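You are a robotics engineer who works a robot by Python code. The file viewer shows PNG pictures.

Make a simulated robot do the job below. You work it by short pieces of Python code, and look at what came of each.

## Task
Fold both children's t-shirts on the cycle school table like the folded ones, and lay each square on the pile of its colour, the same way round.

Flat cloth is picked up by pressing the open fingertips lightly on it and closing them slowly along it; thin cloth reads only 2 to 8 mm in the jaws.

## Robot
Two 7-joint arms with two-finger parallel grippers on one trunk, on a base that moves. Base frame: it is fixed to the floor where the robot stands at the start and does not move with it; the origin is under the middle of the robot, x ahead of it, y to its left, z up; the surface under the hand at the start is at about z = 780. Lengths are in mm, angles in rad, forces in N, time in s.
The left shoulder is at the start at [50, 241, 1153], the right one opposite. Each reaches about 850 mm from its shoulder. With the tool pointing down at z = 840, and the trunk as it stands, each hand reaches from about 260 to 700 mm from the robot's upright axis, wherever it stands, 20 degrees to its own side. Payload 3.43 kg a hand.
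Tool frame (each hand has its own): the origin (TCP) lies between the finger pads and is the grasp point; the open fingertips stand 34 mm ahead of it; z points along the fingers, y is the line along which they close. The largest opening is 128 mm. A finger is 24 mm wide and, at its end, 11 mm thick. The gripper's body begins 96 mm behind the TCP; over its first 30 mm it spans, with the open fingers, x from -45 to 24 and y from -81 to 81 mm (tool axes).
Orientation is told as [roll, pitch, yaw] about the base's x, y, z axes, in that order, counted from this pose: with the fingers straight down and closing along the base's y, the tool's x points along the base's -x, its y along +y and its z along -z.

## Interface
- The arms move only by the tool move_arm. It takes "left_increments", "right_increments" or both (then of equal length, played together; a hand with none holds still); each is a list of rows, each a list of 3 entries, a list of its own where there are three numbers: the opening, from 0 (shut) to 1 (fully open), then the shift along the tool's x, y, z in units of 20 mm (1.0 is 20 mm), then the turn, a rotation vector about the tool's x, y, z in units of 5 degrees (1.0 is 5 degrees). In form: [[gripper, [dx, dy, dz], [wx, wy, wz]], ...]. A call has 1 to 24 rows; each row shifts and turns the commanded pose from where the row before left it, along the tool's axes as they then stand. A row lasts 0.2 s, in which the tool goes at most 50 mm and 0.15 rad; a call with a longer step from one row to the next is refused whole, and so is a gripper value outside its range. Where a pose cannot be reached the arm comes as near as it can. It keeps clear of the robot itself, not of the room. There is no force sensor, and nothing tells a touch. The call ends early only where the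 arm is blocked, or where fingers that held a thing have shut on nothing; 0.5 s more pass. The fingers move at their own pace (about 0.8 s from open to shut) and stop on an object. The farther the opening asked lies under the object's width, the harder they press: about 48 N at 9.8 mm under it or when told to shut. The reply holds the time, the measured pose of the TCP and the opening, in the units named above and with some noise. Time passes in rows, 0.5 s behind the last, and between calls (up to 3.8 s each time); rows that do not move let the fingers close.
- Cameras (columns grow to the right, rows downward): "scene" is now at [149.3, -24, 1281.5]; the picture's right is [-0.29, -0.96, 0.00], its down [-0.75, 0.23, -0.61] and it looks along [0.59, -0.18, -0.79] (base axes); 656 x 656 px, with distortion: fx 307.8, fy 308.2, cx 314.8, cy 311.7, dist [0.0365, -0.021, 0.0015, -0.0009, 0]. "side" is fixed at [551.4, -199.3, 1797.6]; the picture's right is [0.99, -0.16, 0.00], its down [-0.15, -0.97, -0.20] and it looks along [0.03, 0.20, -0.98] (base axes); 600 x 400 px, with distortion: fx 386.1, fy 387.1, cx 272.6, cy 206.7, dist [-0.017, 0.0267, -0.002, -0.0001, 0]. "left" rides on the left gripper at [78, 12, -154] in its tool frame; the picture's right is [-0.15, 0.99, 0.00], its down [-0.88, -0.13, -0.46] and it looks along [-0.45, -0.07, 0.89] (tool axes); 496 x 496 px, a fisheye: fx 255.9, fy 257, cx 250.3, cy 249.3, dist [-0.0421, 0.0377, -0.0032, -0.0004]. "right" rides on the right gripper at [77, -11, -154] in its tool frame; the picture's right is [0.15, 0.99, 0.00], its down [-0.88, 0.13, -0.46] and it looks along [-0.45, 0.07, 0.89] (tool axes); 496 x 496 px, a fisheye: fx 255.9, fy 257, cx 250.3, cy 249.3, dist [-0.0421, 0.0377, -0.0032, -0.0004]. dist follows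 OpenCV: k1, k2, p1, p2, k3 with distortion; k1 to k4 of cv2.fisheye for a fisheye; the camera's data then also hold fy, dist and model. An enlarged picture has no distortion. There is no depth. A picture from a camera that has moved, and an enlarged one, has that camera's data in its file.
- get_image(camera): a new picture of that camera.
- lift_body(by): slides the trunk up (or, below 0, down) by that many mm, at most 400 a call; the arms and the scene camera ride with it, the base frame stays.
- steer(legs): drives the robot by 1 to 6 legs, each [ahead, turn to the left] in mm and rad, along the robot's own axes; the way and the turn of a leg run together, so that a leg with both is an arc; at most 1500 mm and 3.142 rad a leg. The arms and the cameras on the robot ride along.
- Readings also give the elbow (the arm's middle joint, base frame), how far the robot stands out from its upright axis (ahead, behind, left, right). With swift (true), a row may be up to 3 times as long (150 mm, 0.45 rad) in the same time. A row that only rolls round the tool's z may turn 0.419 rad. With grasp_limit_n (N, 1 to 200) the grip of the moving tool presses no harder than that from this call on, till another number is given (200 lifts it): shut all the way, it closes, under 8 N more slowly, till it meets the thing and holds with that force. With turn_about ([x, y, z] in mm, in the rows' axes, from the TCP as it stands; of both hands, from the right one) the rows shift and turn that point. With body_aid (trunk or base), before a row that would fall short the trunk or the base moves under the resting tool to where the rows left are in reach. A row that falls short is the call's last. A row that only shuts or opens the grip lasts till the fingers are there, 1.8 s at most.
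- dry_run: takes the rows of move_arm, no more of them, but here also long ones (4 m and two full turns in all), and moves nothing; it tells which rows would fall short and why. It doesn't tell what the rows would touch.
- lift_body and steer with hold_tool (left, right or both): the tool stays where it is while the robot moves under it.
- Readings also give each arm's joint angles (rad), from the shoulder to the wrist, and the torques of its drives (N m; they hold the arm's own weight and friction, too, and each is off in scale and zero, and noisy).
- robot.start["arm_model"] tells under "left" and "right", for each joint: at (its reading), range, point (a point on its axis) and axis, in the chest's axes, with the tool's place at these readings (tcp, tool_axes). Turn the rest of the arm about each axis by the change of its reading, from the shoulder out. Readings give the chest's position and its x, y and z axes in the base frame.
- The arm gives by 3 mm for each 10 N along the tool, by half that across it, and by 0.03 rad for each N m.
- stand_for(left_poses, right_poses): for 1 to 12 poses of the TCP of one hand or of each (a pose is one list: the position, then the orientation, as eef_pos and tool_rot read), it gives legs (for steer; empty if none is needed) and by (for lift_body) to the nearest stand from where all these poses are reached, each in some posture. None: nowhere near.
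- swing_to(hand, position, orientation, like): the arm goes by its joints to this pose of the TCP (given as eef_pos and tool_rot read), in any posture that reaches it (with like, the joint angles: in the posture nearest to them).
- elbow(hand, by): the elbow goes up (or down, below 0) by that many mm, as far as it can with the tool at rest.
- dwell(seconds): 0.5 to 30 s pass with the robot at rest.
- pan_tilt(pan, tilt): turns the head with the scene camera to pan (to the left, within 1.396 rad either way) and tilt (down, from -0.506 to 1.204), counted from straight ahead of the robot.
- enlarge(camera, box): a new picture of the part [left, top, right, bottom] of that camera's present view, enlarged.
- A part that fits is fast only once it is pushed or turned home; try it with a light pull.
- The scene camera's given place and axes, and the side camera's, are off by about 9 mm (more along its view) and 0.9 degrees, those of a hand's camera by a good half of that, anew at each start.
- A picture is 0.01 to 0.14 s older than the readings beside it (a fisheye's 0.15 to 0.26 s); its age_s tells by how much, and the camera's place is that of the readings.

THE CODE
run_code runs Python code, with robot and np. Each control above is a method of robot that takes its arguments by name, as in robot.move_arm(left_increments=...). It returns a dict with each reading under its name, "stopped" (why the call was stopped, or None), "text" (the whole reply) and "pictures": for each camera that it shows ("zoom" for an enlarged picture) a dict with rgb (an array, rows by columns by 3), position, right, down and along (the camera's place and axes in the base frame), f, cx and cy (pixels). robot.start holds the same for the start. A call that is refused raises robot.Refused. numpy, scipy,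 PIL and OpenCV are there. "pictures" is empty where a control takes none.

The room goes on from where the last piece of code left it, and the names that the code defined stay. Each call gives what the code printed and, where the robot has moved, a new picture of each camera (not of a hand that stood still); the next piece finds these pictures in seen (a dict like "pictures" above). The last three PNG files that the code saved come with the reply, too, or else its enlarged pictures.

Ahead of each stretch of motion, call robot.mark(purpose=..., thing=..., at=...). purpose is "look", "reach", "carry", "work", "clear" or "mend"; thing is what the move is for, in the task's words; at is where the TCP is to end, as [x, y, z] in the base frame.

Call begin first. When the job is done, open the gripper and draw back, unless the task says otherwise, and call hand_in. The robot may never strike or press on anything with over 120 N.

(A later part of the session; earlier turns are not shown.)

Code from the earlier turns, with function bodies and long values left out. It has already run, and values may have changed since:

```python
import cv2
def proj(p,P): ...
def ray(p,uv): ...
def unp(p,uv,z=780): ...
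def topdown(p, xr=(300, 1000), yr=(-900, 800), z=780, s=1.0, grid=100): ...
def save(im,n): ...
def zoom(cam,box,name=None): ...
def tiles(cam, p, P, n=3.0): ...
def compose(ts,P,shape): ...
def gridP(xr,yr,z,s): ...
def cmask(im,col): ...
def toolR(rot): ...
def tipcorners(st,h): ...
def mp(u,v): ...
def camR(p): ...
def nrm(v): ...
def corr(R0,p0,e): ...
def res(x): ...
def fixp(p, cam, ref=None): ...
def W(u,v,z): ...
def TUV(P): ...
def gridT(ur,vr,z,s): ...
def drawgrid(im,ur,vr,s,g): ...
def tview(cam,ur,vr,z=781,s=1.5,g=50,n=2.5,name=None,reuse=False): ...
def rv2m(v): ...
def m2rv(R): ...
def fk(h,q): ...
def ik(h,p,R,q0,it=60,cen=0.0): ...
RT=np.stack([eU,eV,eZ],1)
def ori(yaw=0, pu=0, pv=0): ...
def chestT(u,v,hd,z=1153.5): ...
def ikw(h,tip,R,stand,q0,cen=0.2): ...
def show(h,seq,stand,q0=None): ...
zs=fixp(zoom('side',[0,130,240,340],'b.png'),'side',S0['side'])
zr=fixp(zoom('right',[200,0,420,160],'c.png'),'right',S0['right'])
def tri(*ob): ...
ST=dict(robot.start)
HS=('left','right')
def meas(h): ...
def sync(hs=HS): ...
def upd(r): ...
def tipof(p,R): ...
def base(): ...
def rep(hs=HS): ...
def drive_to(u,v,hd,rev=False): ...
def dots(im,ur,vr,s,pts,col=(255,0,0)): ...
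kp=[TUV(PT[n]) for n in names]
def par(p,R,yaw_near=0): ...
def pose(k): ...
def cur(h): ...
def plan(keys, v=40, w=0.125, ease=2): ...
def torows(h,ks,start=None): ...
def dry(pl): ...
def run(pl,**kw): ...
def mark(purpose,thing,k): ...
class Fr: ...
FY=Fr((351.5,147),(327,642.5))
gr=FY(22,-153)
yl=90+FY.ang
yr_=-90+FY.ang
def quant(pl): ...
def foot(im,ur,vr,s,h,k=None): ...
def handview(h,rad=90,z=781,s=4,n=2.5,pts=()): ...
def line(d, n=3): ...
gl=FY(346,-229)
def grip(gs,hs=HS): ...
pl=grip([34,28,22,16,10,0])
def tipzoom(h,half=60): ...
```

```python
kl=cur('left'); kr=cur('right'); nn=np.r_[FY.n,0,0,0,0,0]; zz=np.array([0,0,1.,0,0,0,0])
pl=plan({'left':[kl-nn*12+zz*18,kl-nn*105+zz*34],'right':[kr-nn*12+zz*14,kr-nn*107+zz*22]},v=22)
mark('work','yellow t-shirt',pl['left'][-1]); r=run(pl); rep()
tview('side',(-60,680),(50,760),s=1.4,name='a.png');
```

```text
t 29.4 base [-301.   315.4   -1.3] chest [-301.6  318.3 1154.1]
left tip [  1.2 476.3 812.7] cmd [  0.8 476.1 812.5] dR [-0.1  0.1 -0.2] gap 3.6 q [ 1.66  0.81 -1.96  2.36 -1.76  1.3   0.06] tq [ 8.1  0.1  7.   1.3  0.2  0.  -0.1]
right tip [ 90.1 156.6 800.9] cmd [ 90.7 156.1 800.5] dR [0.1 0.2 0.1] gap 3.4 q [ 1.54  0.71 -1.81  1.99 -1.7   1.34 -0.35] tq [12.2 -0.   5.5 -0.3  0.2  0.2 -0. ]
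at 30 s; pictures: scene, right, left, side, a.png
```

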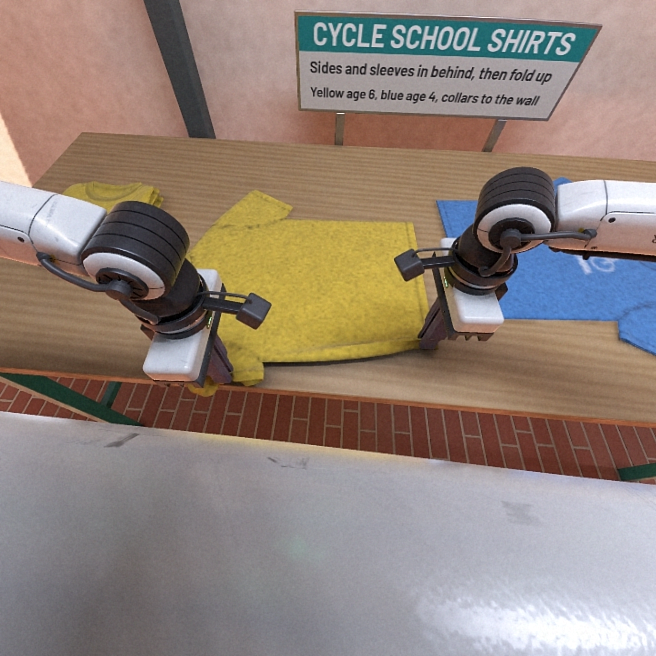

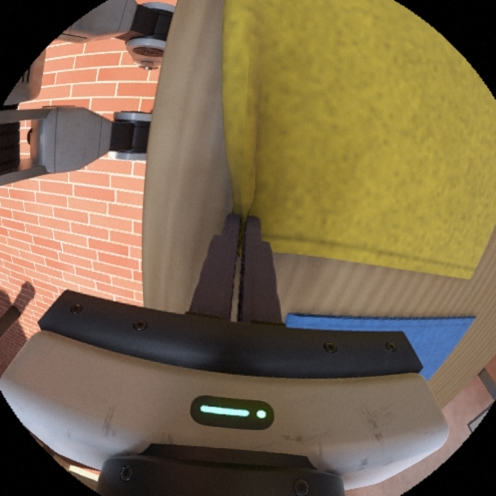

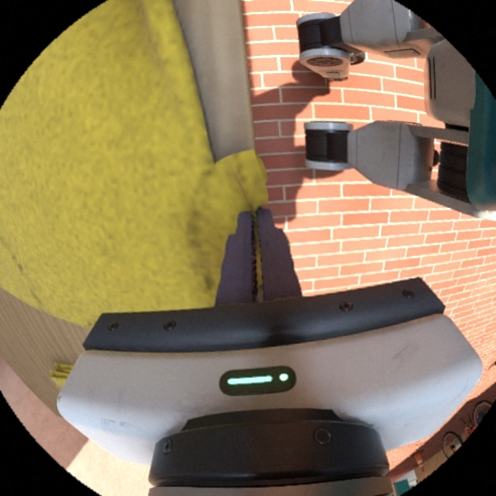

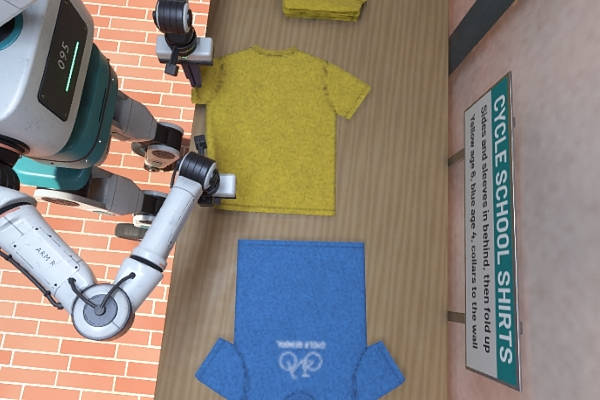

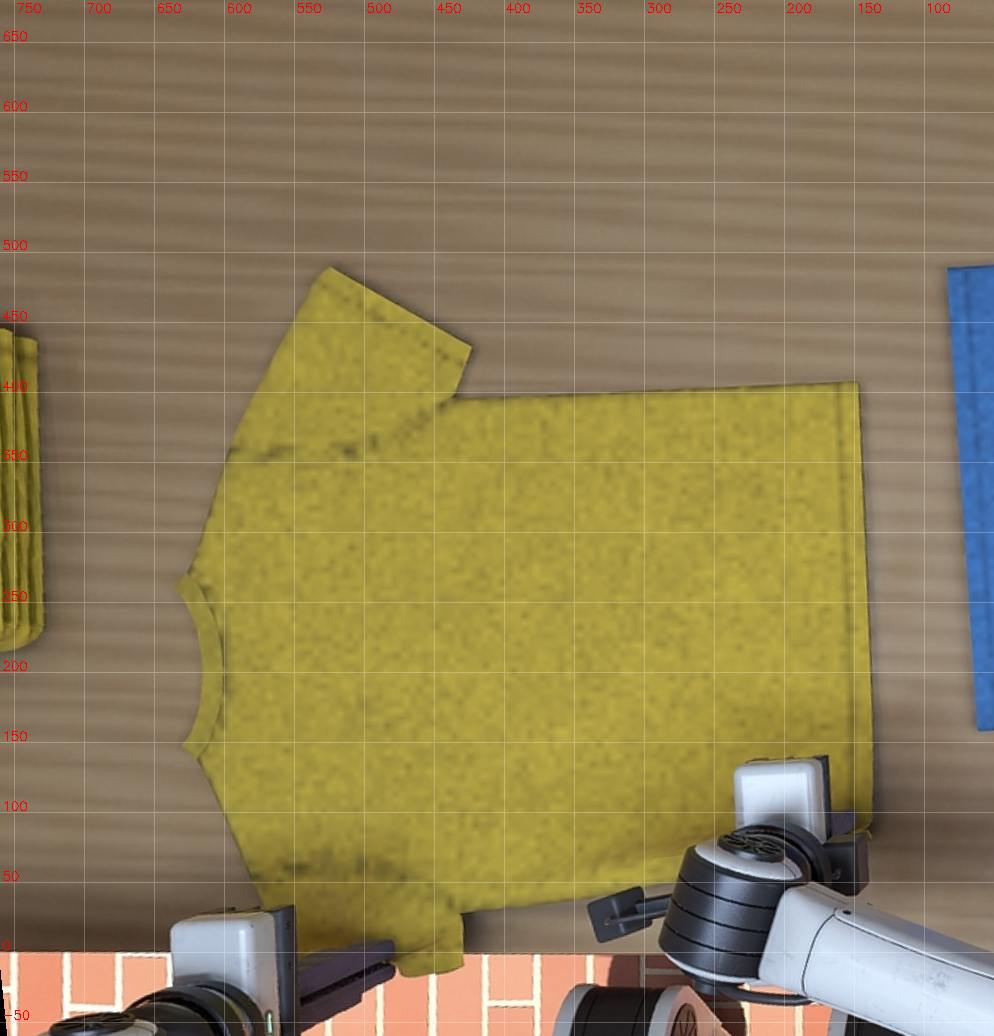

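```python
FY=Fr((226.7,138.5),(203.5,632.5)); print(FY.ang,FY.inv(cur('left')),FY.inv(cur('right')))
sl=FY.inv(cur('left'))[0]; sr=FY.inv(cur('right'))[0]
def arc(F,s,tf,r,th,sg,hs=0.92,z0=784):
    # th: 0 = flat outward, 180 = folded over; sg=-1 near side, +1 far side
    a=np.radians(th); return (*F(s,tf+sg*r*np.cos(a)),z0+hs*r*np.sin(a))
ths=[40,65,90]; pus=[3,0,-5]
pl=plan({'left':[(*arc(FY,sl,-99,110,t,-1,0.95),yl,p,0,0) for t,p in zip(ths,pus)],
         'right':[(*arc(FY,sr,-99,34,t,-1,0.95,788),yr_,p,0,0) for t,p in zip(ths,pus)]},v=25)
print(pl['left'].round(0)); print(pl['right'].round(0))
mark('work','yellow t-shirt',pl['left'][-1]); r=run(pl); rep()
```

```text
2.6888382853753585 [ 347.80810257 -209.79421369] [  23.99229623 -134.99231824]
[[  4. 476. 820.  93.   1.   0.   0.]
 [ 13. 477. 834.  93.   2.   0.   0.]
 [ 28. 477. 852.  93.   3.   0.   0.]
 [ 46. 478. 868.  93.   2.   0.   0.]
 [ 67. 479. 879.  93.  -0.   0.   0.]
 [ 89. 480. 886.  93.  -2.   0.   0.]
 [104. 481. 888.  93.  -4.   0.   0.]
 [111. 481. 888.  93.  -5.   0.   0.]]
[[ 92. 156. 802. -87.   1.   0.   0.]
 [ 96. 156. 805. -87.   2.   0.   0.]
 [101. 157. 809. -87.   3.   0.   0.]
 [107. 157. 814. -87.   2.   0.   0.]
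 [113. 157. 817. -87.  -0.   0.   0.]
 [120. 157. 819. -87.  -2.   0.   0.]
 [124. 158. 820. -87.  -4.   0.   0.]
 [127. 158. 820. -87.  -5.   0.   0.]]
t 31.6 base [-301.1  315.3   -1.3] chest [-301.6  318.3 1154.3]
left tip [112. 481. 889.] cmd [111.5 481.3 888.5] dR [-0.1 -0.4 -0. ] gap 3.6 q [ 1.78  0.73 -1.81  1.9  -1.38  1.46 -0.37] tq [ 9.3 -0.7  8.5 -1.   0.1 -0.2  0.1]
right tip [126.  158.  820.5] cmd [126.7 157.8 820.3] dR [-0.  -0.2 -0. ] gap 3.4 q [ 1.56  0.63 -1.76  1.76 -1.54  1.42 -0.52] tq [13.4  0.   6.   0.1  0.1  0.  -0. ]
at 32 s; pictures: scene, right, left, side
```

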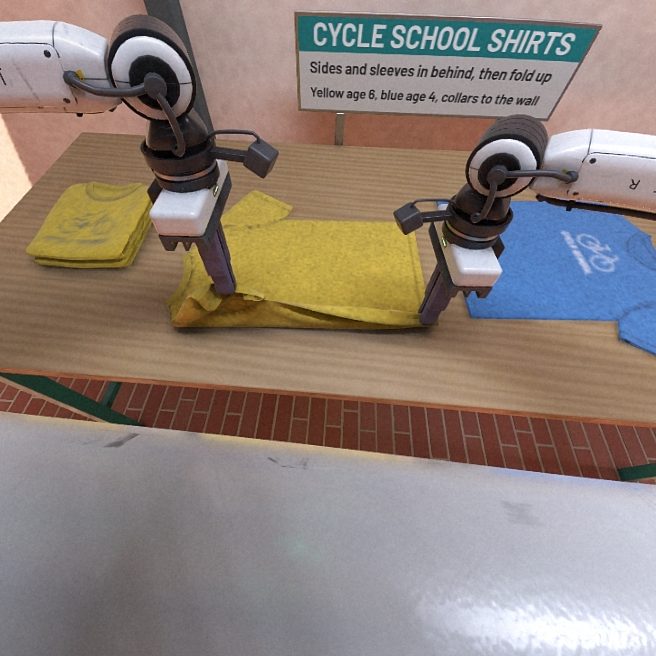

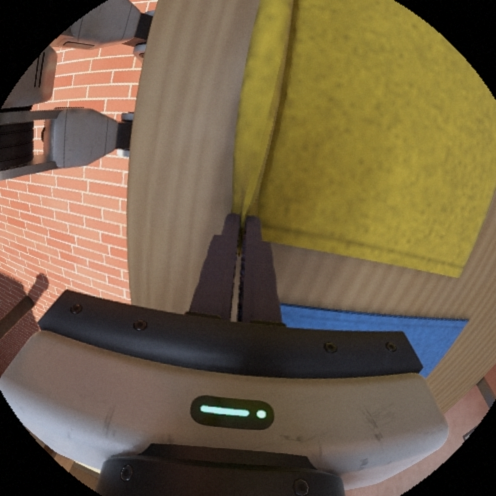

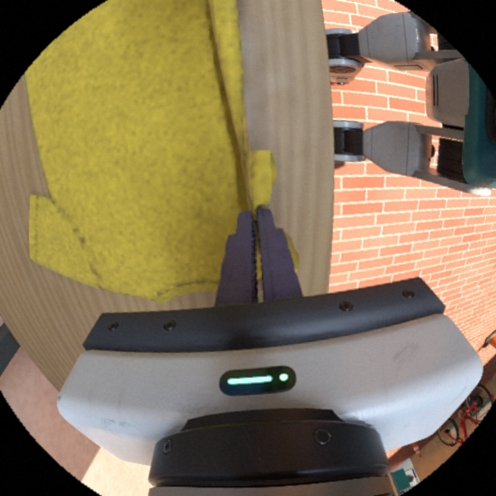

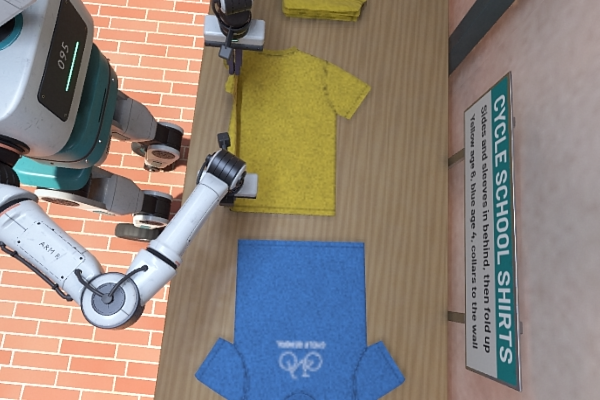

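```python
def fz(cam,box,name=None):
    ref=robot.get_image(camera=cam)['pictures'][cam]; return fixp(zoom(cam,box,name),cam,ref)
zs2=fz('side',[20,40,230,220],'a.png'); zl2=fz('left',[310,10,496,220],'b.png'); z3=fz('scene',[150,220,460,370],'c.png')
```

```text
at 32 s; pictures: a.png, b.png, c.png
```

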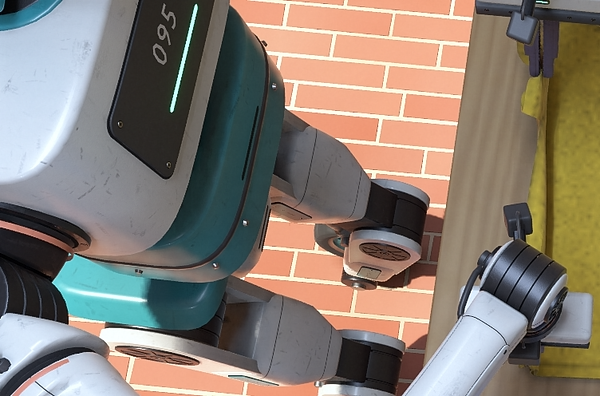

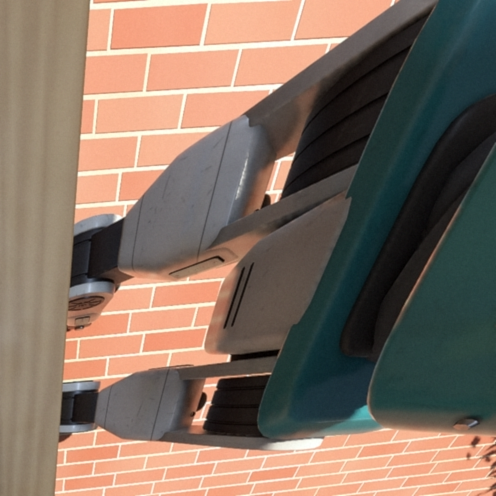

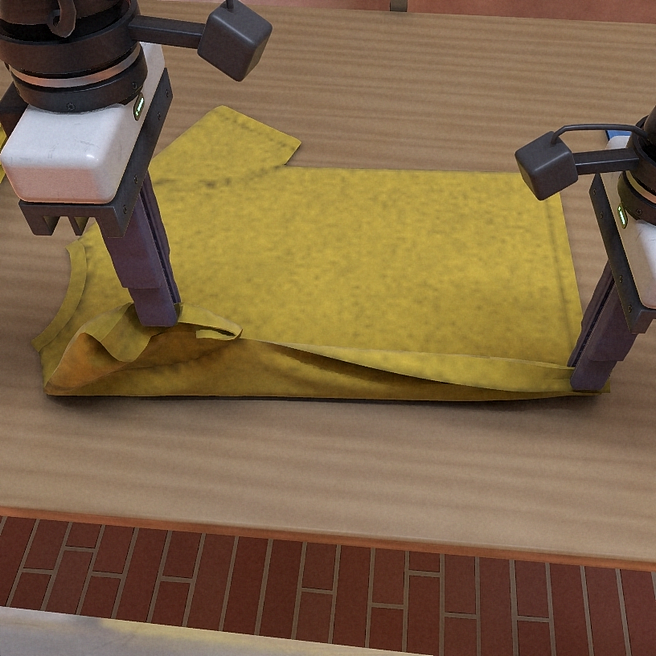

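```python
def inrobot(p,st_):
    c=np.array(st_['chest position']); Rc=np.array(st_['chest axes']).T; q=dict(p)
    q['position']=Rc.T@(p['position']-c)+[0,0,c[2]]
    for k in('right','down','along'): q[k]=Rc.T@p[k]
    return q
a=inrobot(zs,robot.start); b=inrobot(zs2,ST); c=inrobot(zl2,ST); d=inrobot(zr,robot.start)
print('waist screws',tri((a,(186,118)),(b,(274,87))),tri((a,(193,249)),(b,(245,222))))
print('grille',tri((c,(240,295)),(d,(168,68))))
print('L thigh seam',tri((b,(309,166)),(c,(216,190)),(a,(235,145))))
print('L thigh end',tri((b,(366,200)),(c,(122,240)),(a,(294,155))))
print('teal pelvis front R corner',tri((b,(211,325)),(c,(262,425))))
```

```text
waist screws (array([137.,  79., 942.]), [np.float64(0.3), np.float64(0.3)]) (array([138., -77., 948.]), [np.float64(0.1), np.float64(0.1)])
grille (array([ 44.,   0., 703.]), [np.float64(1.0), np.float64(1.0)])
L thigh seam (array([200.,  15., 895.]), [np.float64(28.1), np.float64(60.1), np.float64(41.3)])
L thigh end (array([245.,   9., 846.]), [np.float64(23.9), np.float64(42.7), np.float64(32.6)])
teal pelvis front R corner (array([ -5.,   8., 721.]), [np.float64(150.2), np.float64(150.2)])
at 32 s; pictures: none, as the robot has not moved
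```

```python
mark('work','yellow t-shirt',cur('left'))
r=upd(robot.steer(legs=[[120,0]],hold_tool='both')); print(r['text'][:300]); rep()
```

```text
clock: 34.9
left_eef_pos: [572.9, 345.6, 922.4]
left_tool_rot: [0.089, -0.004, 1.36]
left_finger_gap: 3.6
left_joint angles: [1.819, 0.867, -1.817, 2.349, -1.405, 1.428, -0.056]
left_joint torques: [7.73, -0.03, 7.31, -0.83, 0.2, -0.13, -0.03]
left_elbow: [623.0, 637.0, 1201.0]
right_eef_pos: [503.8
t 34.9 base [-179.8  313.7   -1.4] chest [-178.6  315.5 1152.9]
left tip [115.4 479.7 888.5] cmd [111.5 481.3 888.5] dR [-0.   0.1 -0.2] gap 3.6 q [ 1.82  0.87 -1.82  2.35 -1.4   1.43 -0.06] tq [ 7.7 -0.   7.3 -0.8  0.2 -0.1 -0. ]
right tip [128.8 156.3 820.5] cmd [126.7 157.8 820.3] dR [-0.   0.1 -0.2] gap 3.4 q [ 1.57  0.76 -1.81  2.22 -1.63  1.4  -0.18] tq [11.2  0.2  4.8  0.2  0.2  0.  -0.1]
at 35 s; pictures: scene, left, side
```

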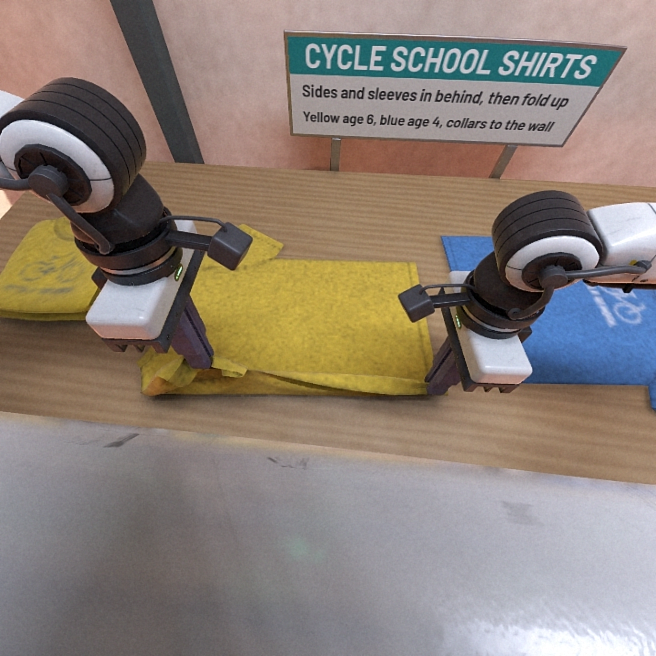

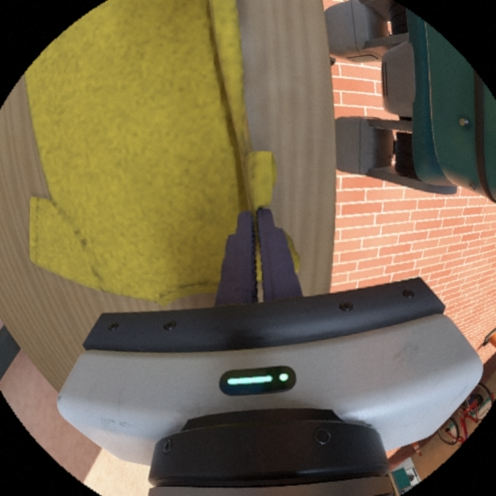

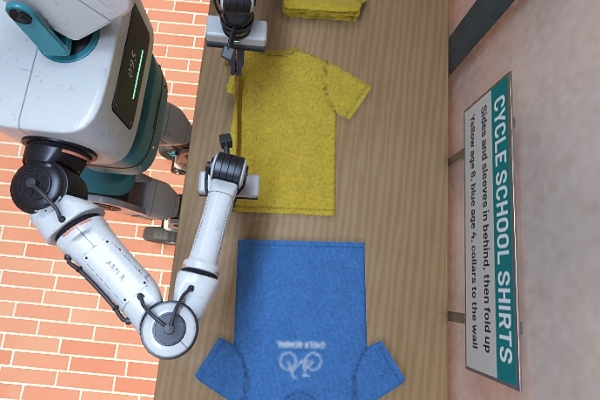

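```python
sync()
ths=[120,150,176]; pus=[-17,-28,-35]
pl=plan({'left':[(*arc(FY,sl,-99,110,t,-1,0.88,789),yl,p,0,0) for t,p in zip(ths,pus)],
         'right':[(*arc(FY,sr,-99,35,t,-1,0.8,793),yr_,p,0,0) for t,p in zip(ths,pus)]},v=28)
print(pl['left'].round(0)); print(pl['right'].round(0))
if 'every row' in dry(pl):
    mark('work','yellow t-shirt',pl['left'][-1]); r=run(pl); rep()
    fz('scene',[130,240,470,430],'a.png')
```

```text
[[122. 480. 888.  93.  -7.  -0.   0.]
 [136. 482. 884.  93. -10.  -0.   0.]
 [156. 483. 877.  93. -15.  -0.   0.]
 [175. 484. 868.  93. -19.   0.   0.]
 [193. 485. 855.  93. -24.   0.   0.]
 [206. 486. 838.  93. -28.   0.   0.]
 [216. 486. 818.  93. -32.   0.   0.]
 [220. 486. 803.  93. -34.   0.   0.]
 [221. 486. 796.  93. -35.   0.   0.]]
[[131. 157. 820. -87.  -7.  -0.   0.]
 [135. 157. 820. -87. -10.  -0.   0.]
 [141. 158. 818. -87. -15.  -0.   0.]
 [147. 159. 816. -87. -19.   0.   0.]
 [152. 159. 812. -87. -24.   0.   0.]
 [157. 159. 807. -87. -28.   0.   0.]
 [160. 159. 801. -87. -32.   0.   0.]
 [161. 159. 797. -87. -34.   0.   0.]
 [162. 159. 795. -87. -35.   0.   0.]]
DRY 9 rows: every row is in reach
t 37.2 base [-179.8  313.7   -1.4] chest [-178.6  315.4 1152.9]
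left tip [221.5 486.5 796. ] cmd [221.1 486.4 795.8] dR [-0.1 -0.4  0.1] gap 3.6 q [ 1.47  0.48 -1.85  1.24 -1.13  1.67 -0.78] tq [11.5  0.4  7.8 -0.3  0.6  0.6 -0.1]
right tip [161.4 159.5 795. ] cmd [161.6 159.5 795. ] dR [-0.1  0.   0.1] gap 3.2 q [ 1.41  0.5  -1.78  1.47 -1.19  1.65 -0.7 ] tq [14.5  0.9  5.   0.   0.5  0.4 -0.1]
at 37 s; pictures: scene, right, left, side, a.png
```

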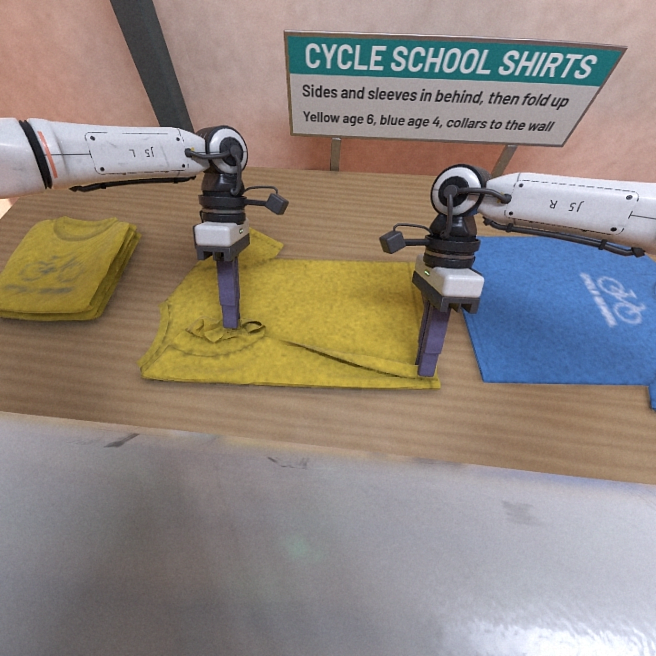

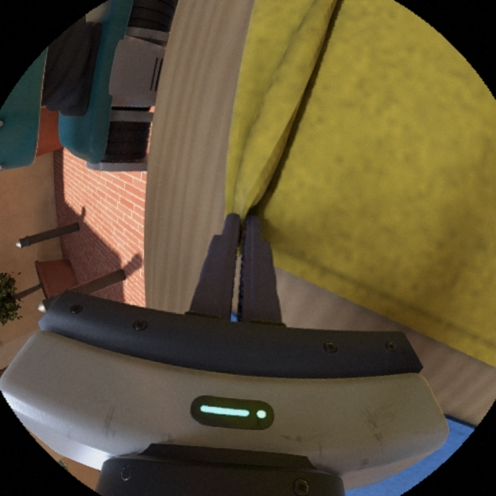

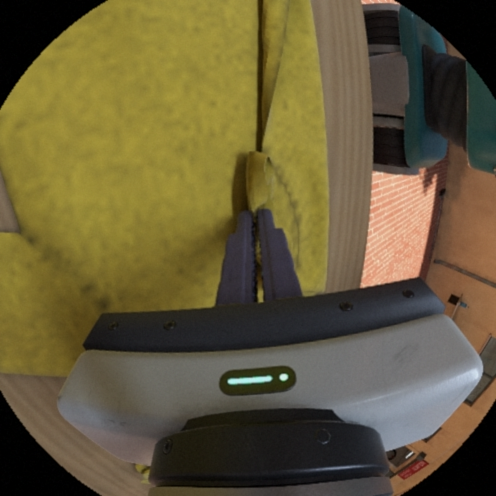

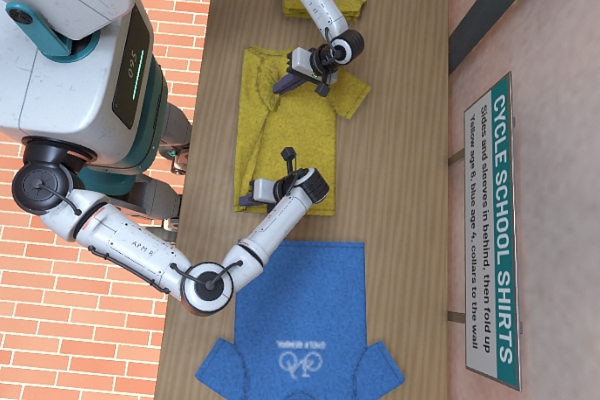

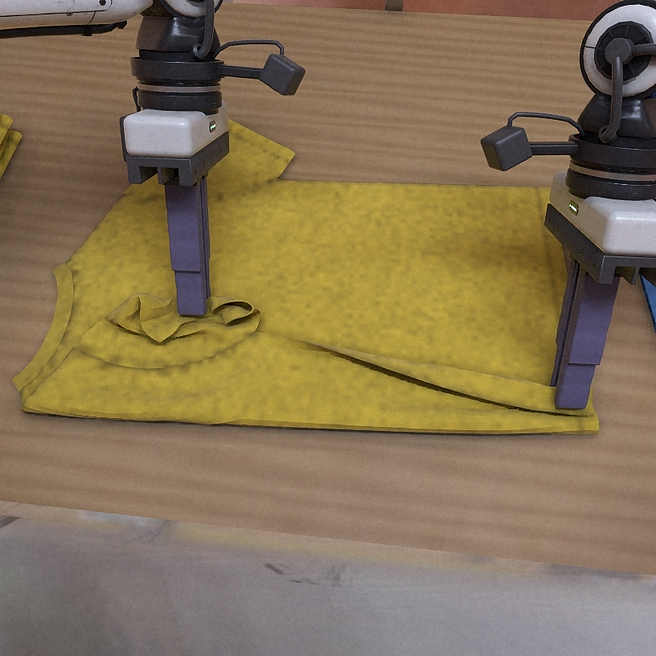

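```python
ur=(40,520); vr=(80,700)
ln=[FY(s,t) for s in range(0,500,25) for t in(-101,0,101)]
im=tview('side',ur,vr,z=784,s=2,n=3); save(dots(im,ur,vr,2,ln),'a.png')
im=tview('scene',ur,vr,z=784,s=2,n=3); save(dots(im,ur,vr,2,ln),'b.png')
```

```text
at 37 s; pictures: a.png, b.png
```

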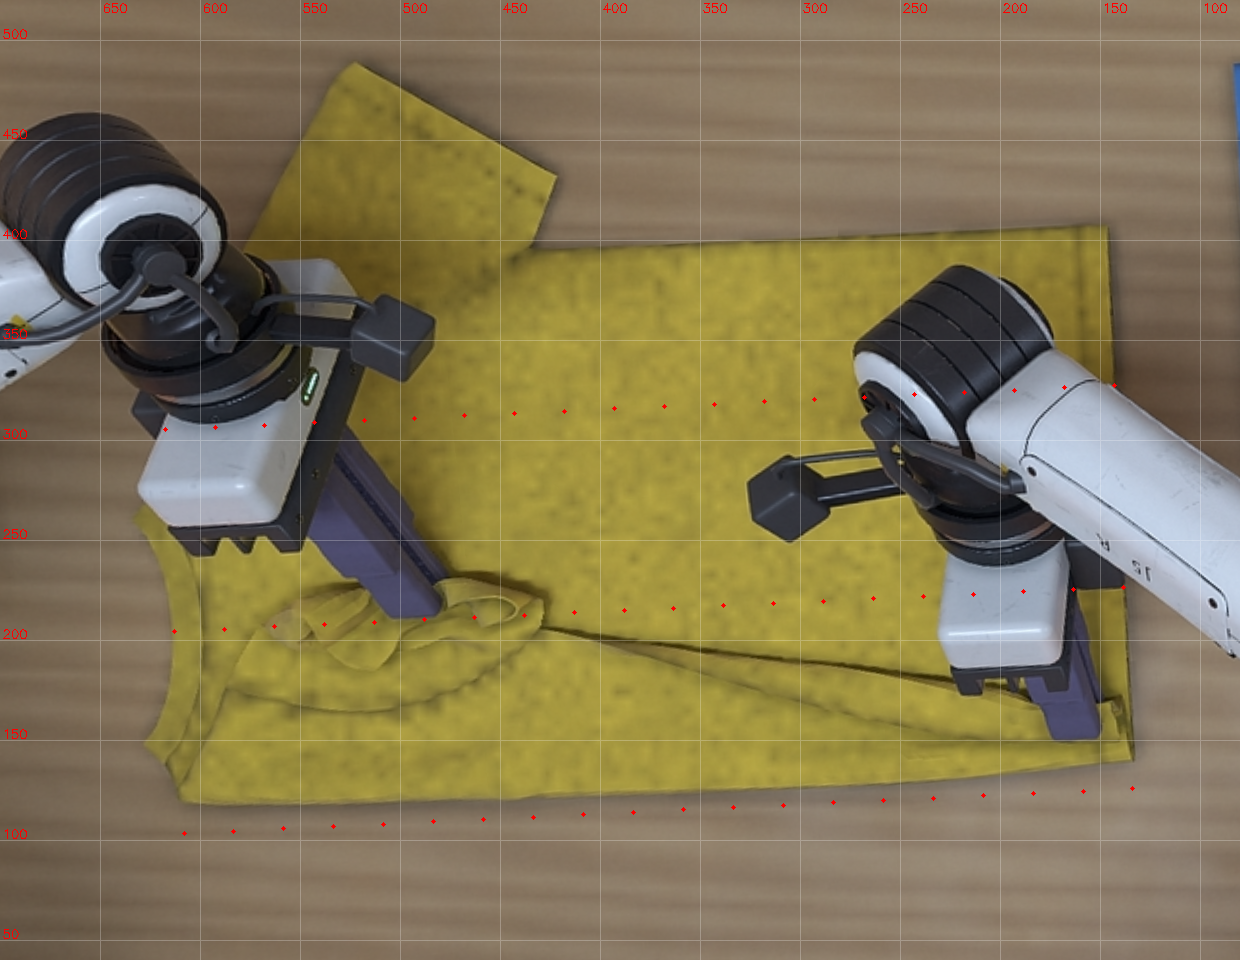

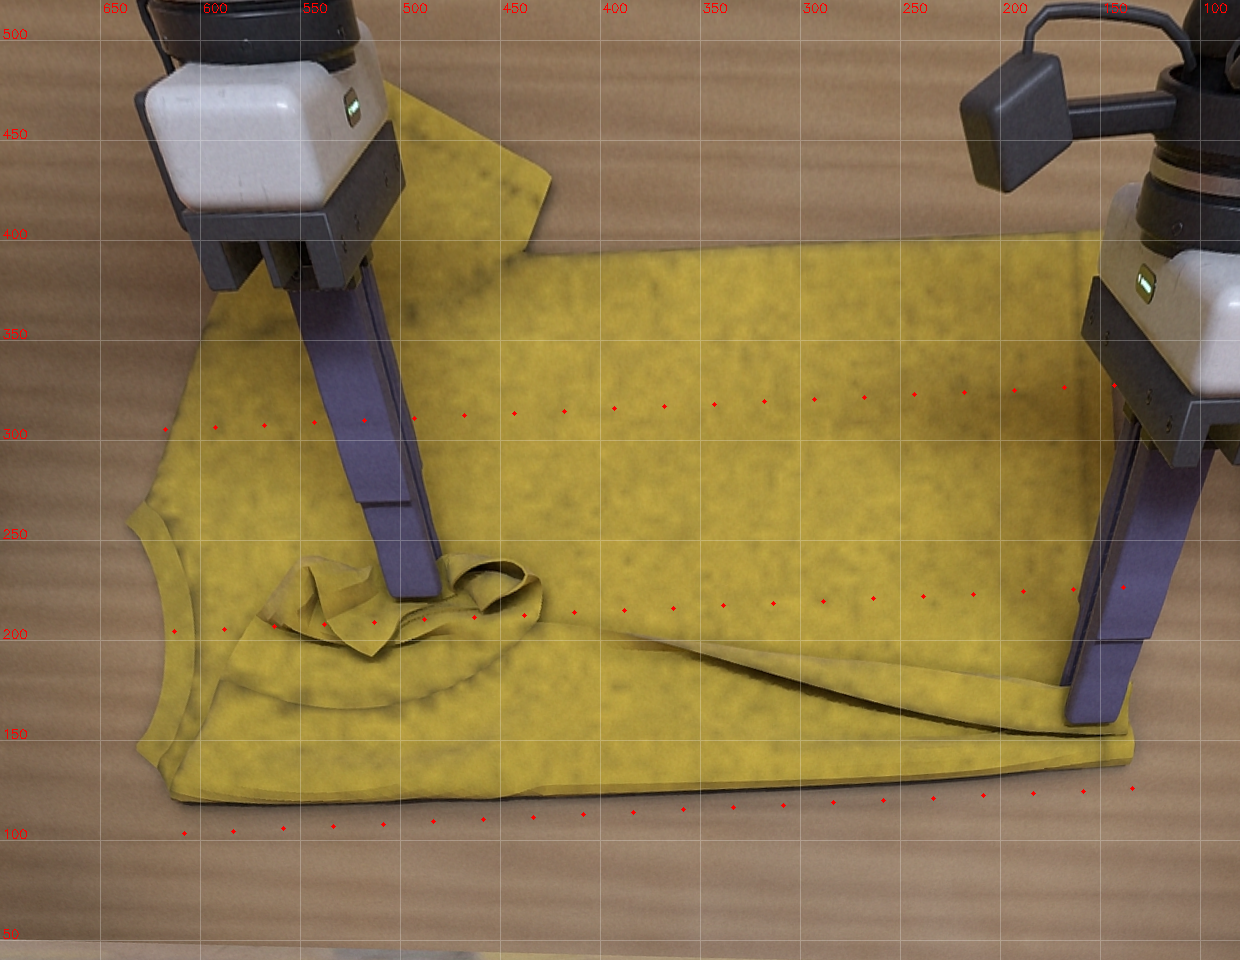

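```python
pl=plan({'left':[(*FY(sl,-6),808,yl,-35,0,0),(*FY(sl,-11),793,yl,-35,0,0)],'right':[(*FY(sr,-80),799,yr_,-35,0,0),(*FY(sr,-86),793,yr_,-35,0,0)]},v=14,ease=1)
mark('work','yellow t-shirt',pl['left'][-1]); r=run(pl); rep()
im=tview('scene',ur,vr,z=784,s=2,n=3); save(dots(im,ur,vr,2,ln),'b.png')
```

```text
t 38.4 base [-179.8  313.7   -1.4] chest [-178.5  315.4 1151.8]
left tip [199.9 485.1 793.6] cmd [199.4 485.4 793. ] dR [-0.1  0.1  0.1] gap 3.6 q [ 1.48  0.52 -1.89  1.35 -1.11  1.62 -0.73] tq [10.8 -0.1  7.6 -0.6  0.4  0.4  0. ]
right tip [139.6 158.7 793.1] cmd [139.7 158.4 793. ] dR [-0.  -0.1 -0. ] gap 3.2 q [ 1.41  0.55 -1.78  1.58 -1.2   1.61 -0.65] tq [13.3  0.4  4.9 -0.4  0.5  0.5 -0.1]
at 39 s; pictures: scene, right, left, side, b.png
```

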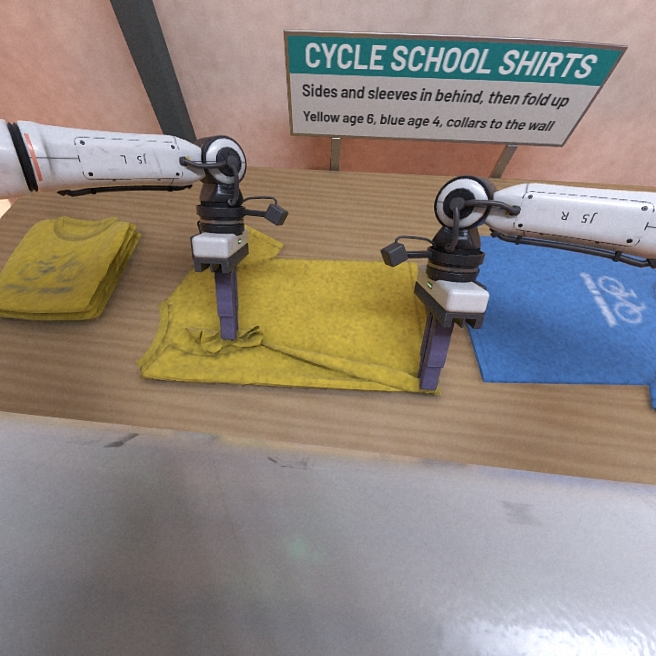

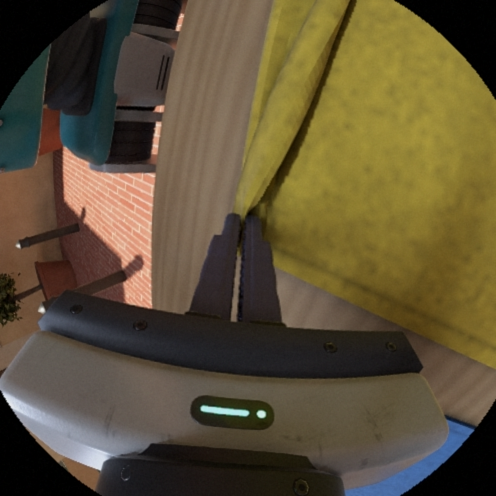

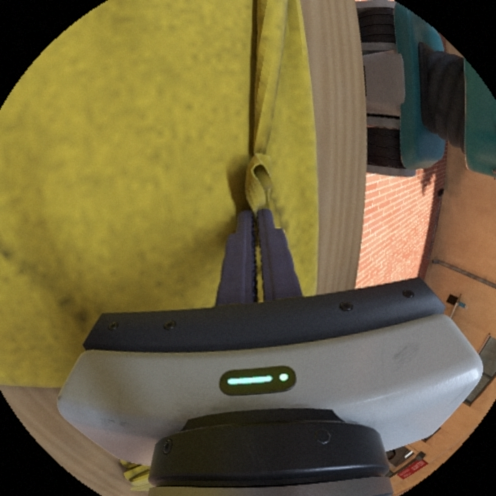

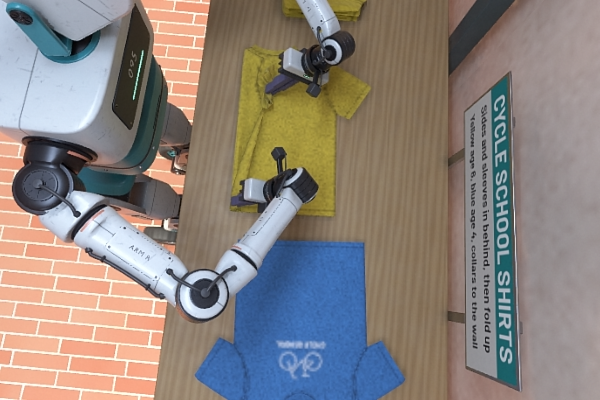

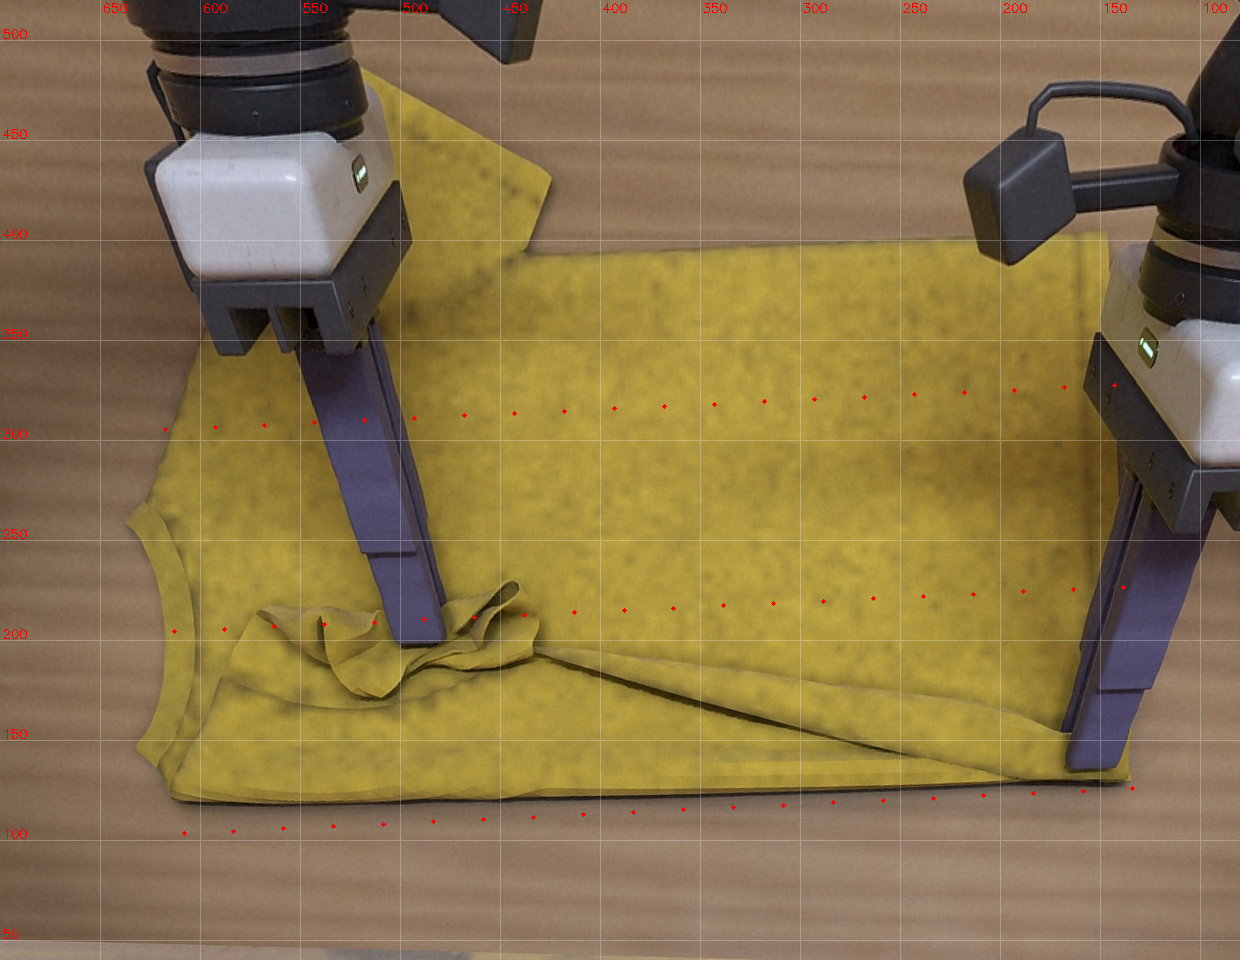

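```python
def release(h,k,gap=44,n=3):
    # open with the lower finger staying where it is
    k=np.array(k,float); R=ori(*k[3:6]); y=RT.T@R[:,1]; y*=np.sign(y[2]) if abs(y[2])>0.05 else 0
    o=[]
    for i in range(1,n+1):
        q=k.copy(); q[6]=gap*i/n; q[:3]+=y*(gap*i/n)/2; o.append(q)
    return np.array(o)
def cat(*pls): return {h:np.vstack([p[h] for p in pls]) for h in pls[0]}
p1=line({'left':(*FY(sl,8),794,yl,-35,0,0),'right':(*FY(sr,-74),793,yr_,-35,0,0)},2)
p2={h:release(h,p1[h][-1]) for h in HS}
pl=cat(p1,p2); print(pl['left'].round(0))
mark('clear','yellow t-shirt',pl['left'][-1]); r=run(pl); rep()
fz('scene',[130,240,470,430],'a.png');
```

```text
[[212. 486. 794.  93. -35.  -0.   0.]
 [218. 486. 794.  93. -35.   0.   0.]
 [212. 486. 798.  93. -35.   0.  15.]
 [206. 486. 802.  93. -35.   0.  29.]
 [200. 485. 807.  93. -35.   0.  44.]]
t 40.0 base [-179.8  313.7   -1.4] chest [-178.4  315.4 1152.2]
left tip [200.8 485.3 806.6] cmd [200.4 485.2 806.6] dR [-0.  -0.2  0.1] gap 44.5 q [ 1.51  0.53 -1.88  1.37 -1.1   1.64 -0.72] tq [11.8  0.7  8.   0.4  0.6  0.5  0. ]
right tip [133.7 157.6 805.5] cmd [133.7 157.9 805.6] dR [-0.   0.  -0.1] gap 44.3 q [ 1.44  0.57 -1.78  1.62 -1.18  1.61 -0.62] tq [13.9 -0.4  4.9  0.4  0.8  0.4 -0. ]
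at 40 s; pictures: scene, right, left, side, a.png
```

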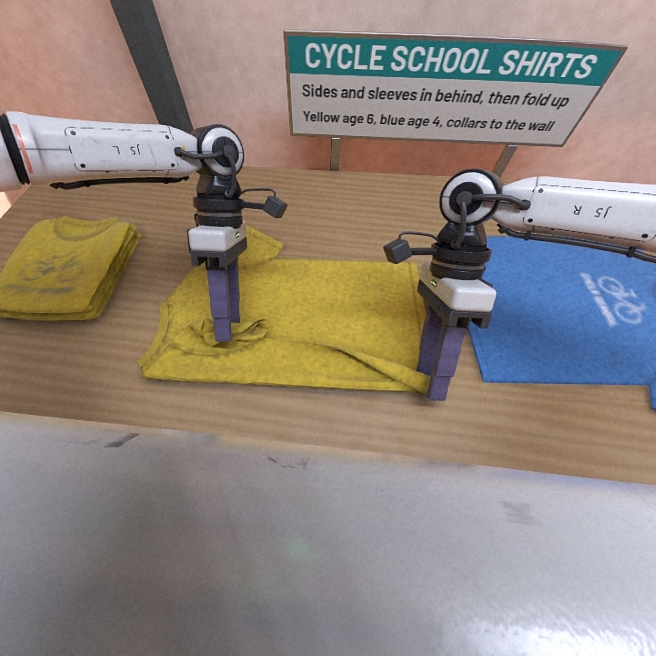

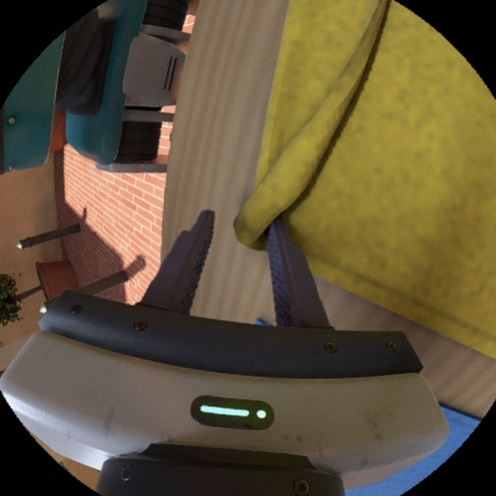

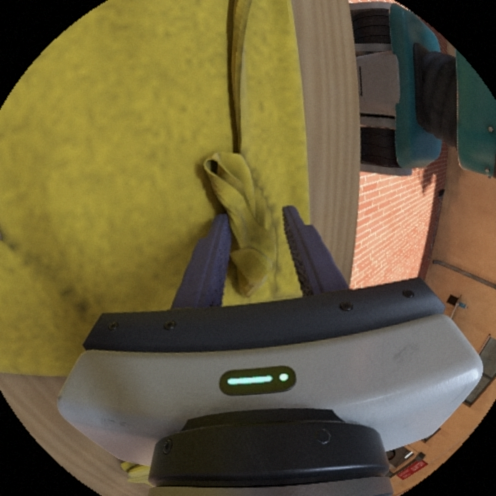

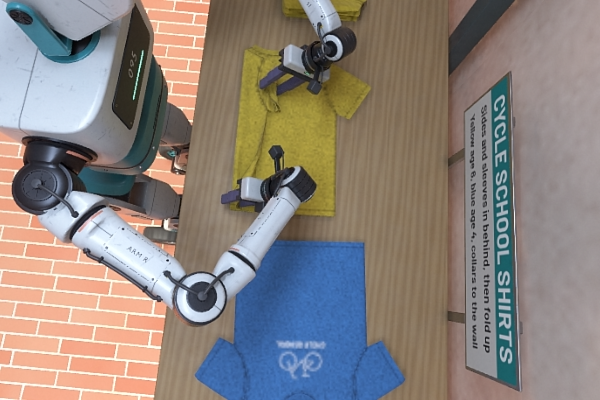

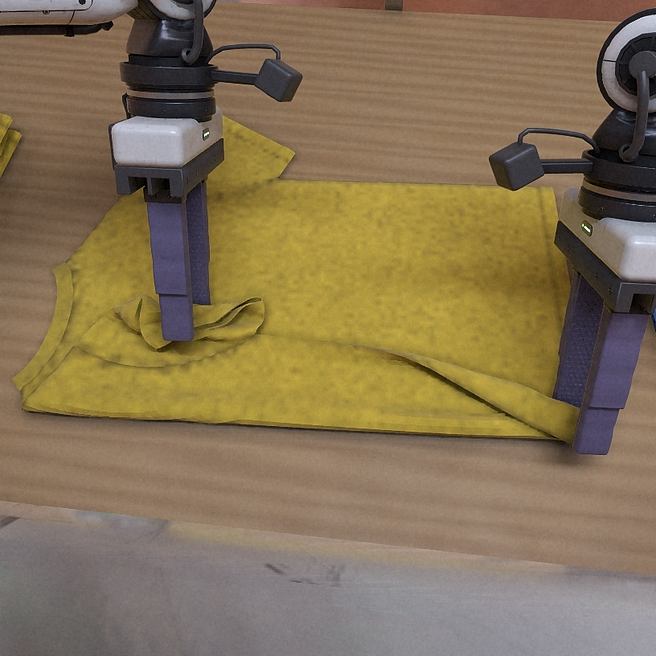

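```python
a=zoom('right',[180,110,340,270])['rgb']; b=zoom('left',[170,140,330,300])['rgb']; save(np.hstack([b,a]),'a.png')
a=zoom('side',[215,150,305,220])['rgb']; b=zoom('side',[230,60,320,130])['rgb']; save(np.hstack([b,a]),'b.png')
a=zoom('scene',[365,330,455,420])['rgb']; b=zoom('scene',[180,290,280,390])['rgb']; save(np.hstack([b,a]),'c.png')
```

```text
at 40 s; pictures: a.png, b.png, c.png
```

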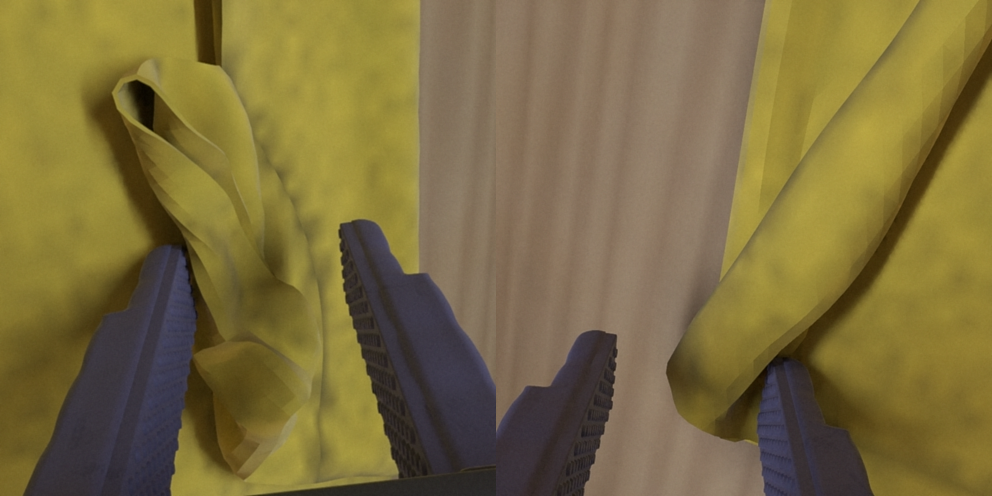

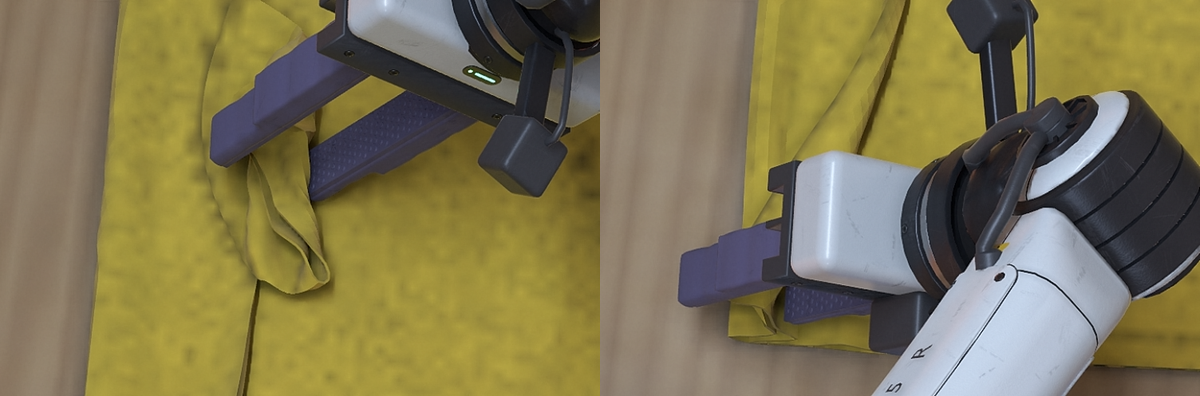

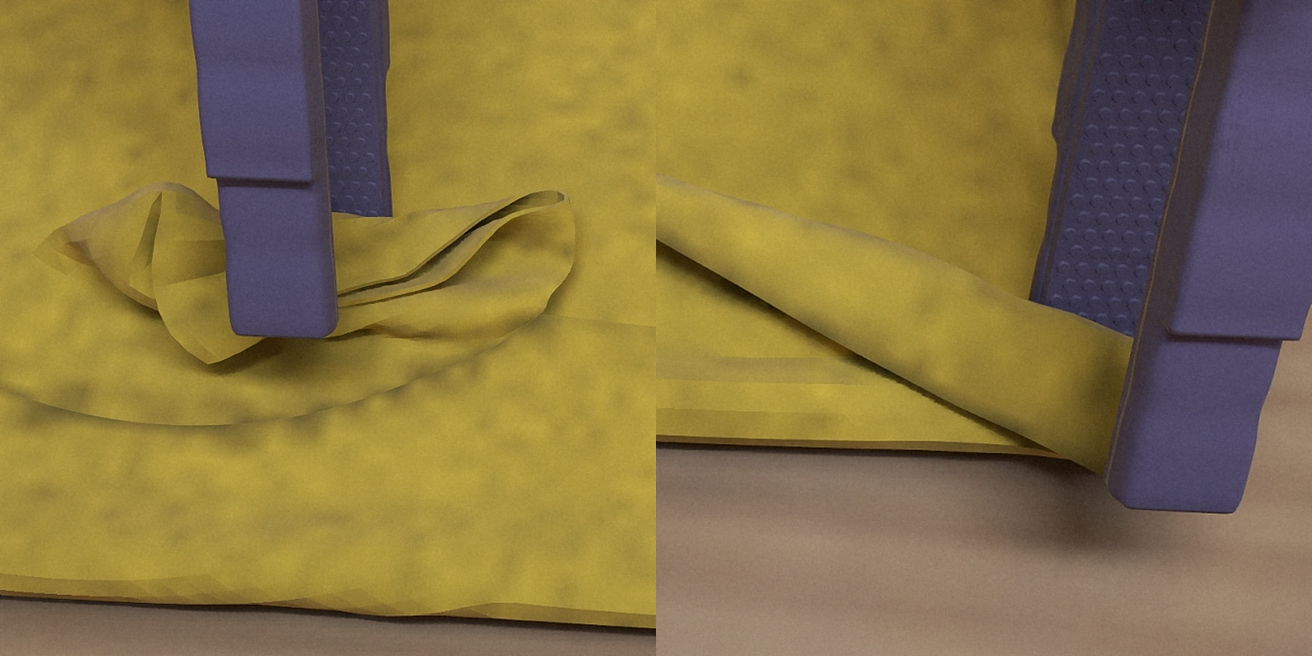

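```python
pl=plan({'left':[(*FY(sl,-13),799,yl,-17,0,44),(*FY(sl,-8),791.5,yl,0,0,44),(*FY(sl,40),791,yl,0,0,44),(*FY(sl,85),792,yl,0,0,44),(*FY(sl,130),830,yl,0,0,44)],
         'right':[(*FY(sr,-92),798,yr_,-17,0,44),(*FY(sr,-86),791.5,yr_,0,0,44),(*FY(sr,-38),790.5,yr_,0,0,44),(*FY(sr,5),791,yr_,0,0,44),(*FY(sr,55),830,yr_,0,0,44)]},v=18,ease=1)
print(pl['right'].round(0))
mark('work','yellow t-shirt',pl['left'][-1]); r=run(pl); rep()
im=tview('scene',ur,vr,z=784,s=2,n=3); save(dots(im,ur,vr,2,ln),'b.png')
```

```text
[[134. 158. 804. -87. -31.  -0.  44.]
 [134. 158. 801. -87. -24.  -0.  44.]
 [134. 158. 798. -87. -17.  -0.  44.]
 [134. 158. 796. -87. -10.   0.  44.]
 [136. 158. 793. -87.  -3.   0.  44.]
 [149. 159. 791. -87.   0.   0.  44.]
 [166. 160. 791. -87.   0.   0.  44.]
 [184. 160. 791. -87.   0.   0.  44.]
 [200. 161. 791. -87.   0.   0.  44.]
 [217. 162. 791. -87.   0.   0.  44.]
 [234. 163. 791. -87.   0.   0.  44.]
 [250. 164. 798. -87.   0.   0.  44.]
 [264. 164. 810. -87.   0.   0.  44.]
 [275. 165. 823. -87.   0.   0.  44.]
 [281. 165. 830. -87.   0.   0.  44.]]
t 43.6 base [-179.8  313.7   -1.4] chest [-178.4  315.5 1152.6]
left tip [340.6 491.8 830.3] cmd [340.2 492.  830. ] dR [-0.   0.1 -0. ] gap 44.5 q [ 1.65  0.61 -1.85  1.52 -1.49  1.34 -0.61] tq [11.7  0.5  8.5 -0.2 -0.  -0.3  0.1]
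right tip [280.2 166.  829.6] cmd [280.5 165.  830. ] dR [0.1 0.1 0.1] gap 44.3 q [ 1.58  0.59 -1.75  1.72 -1.58  1.4  -0.52] tq [14.1  0.5  6.2 -0.4  0.1  0.  -0. ]
at 44 s; pictures: scene, right, left, side, b.png
```

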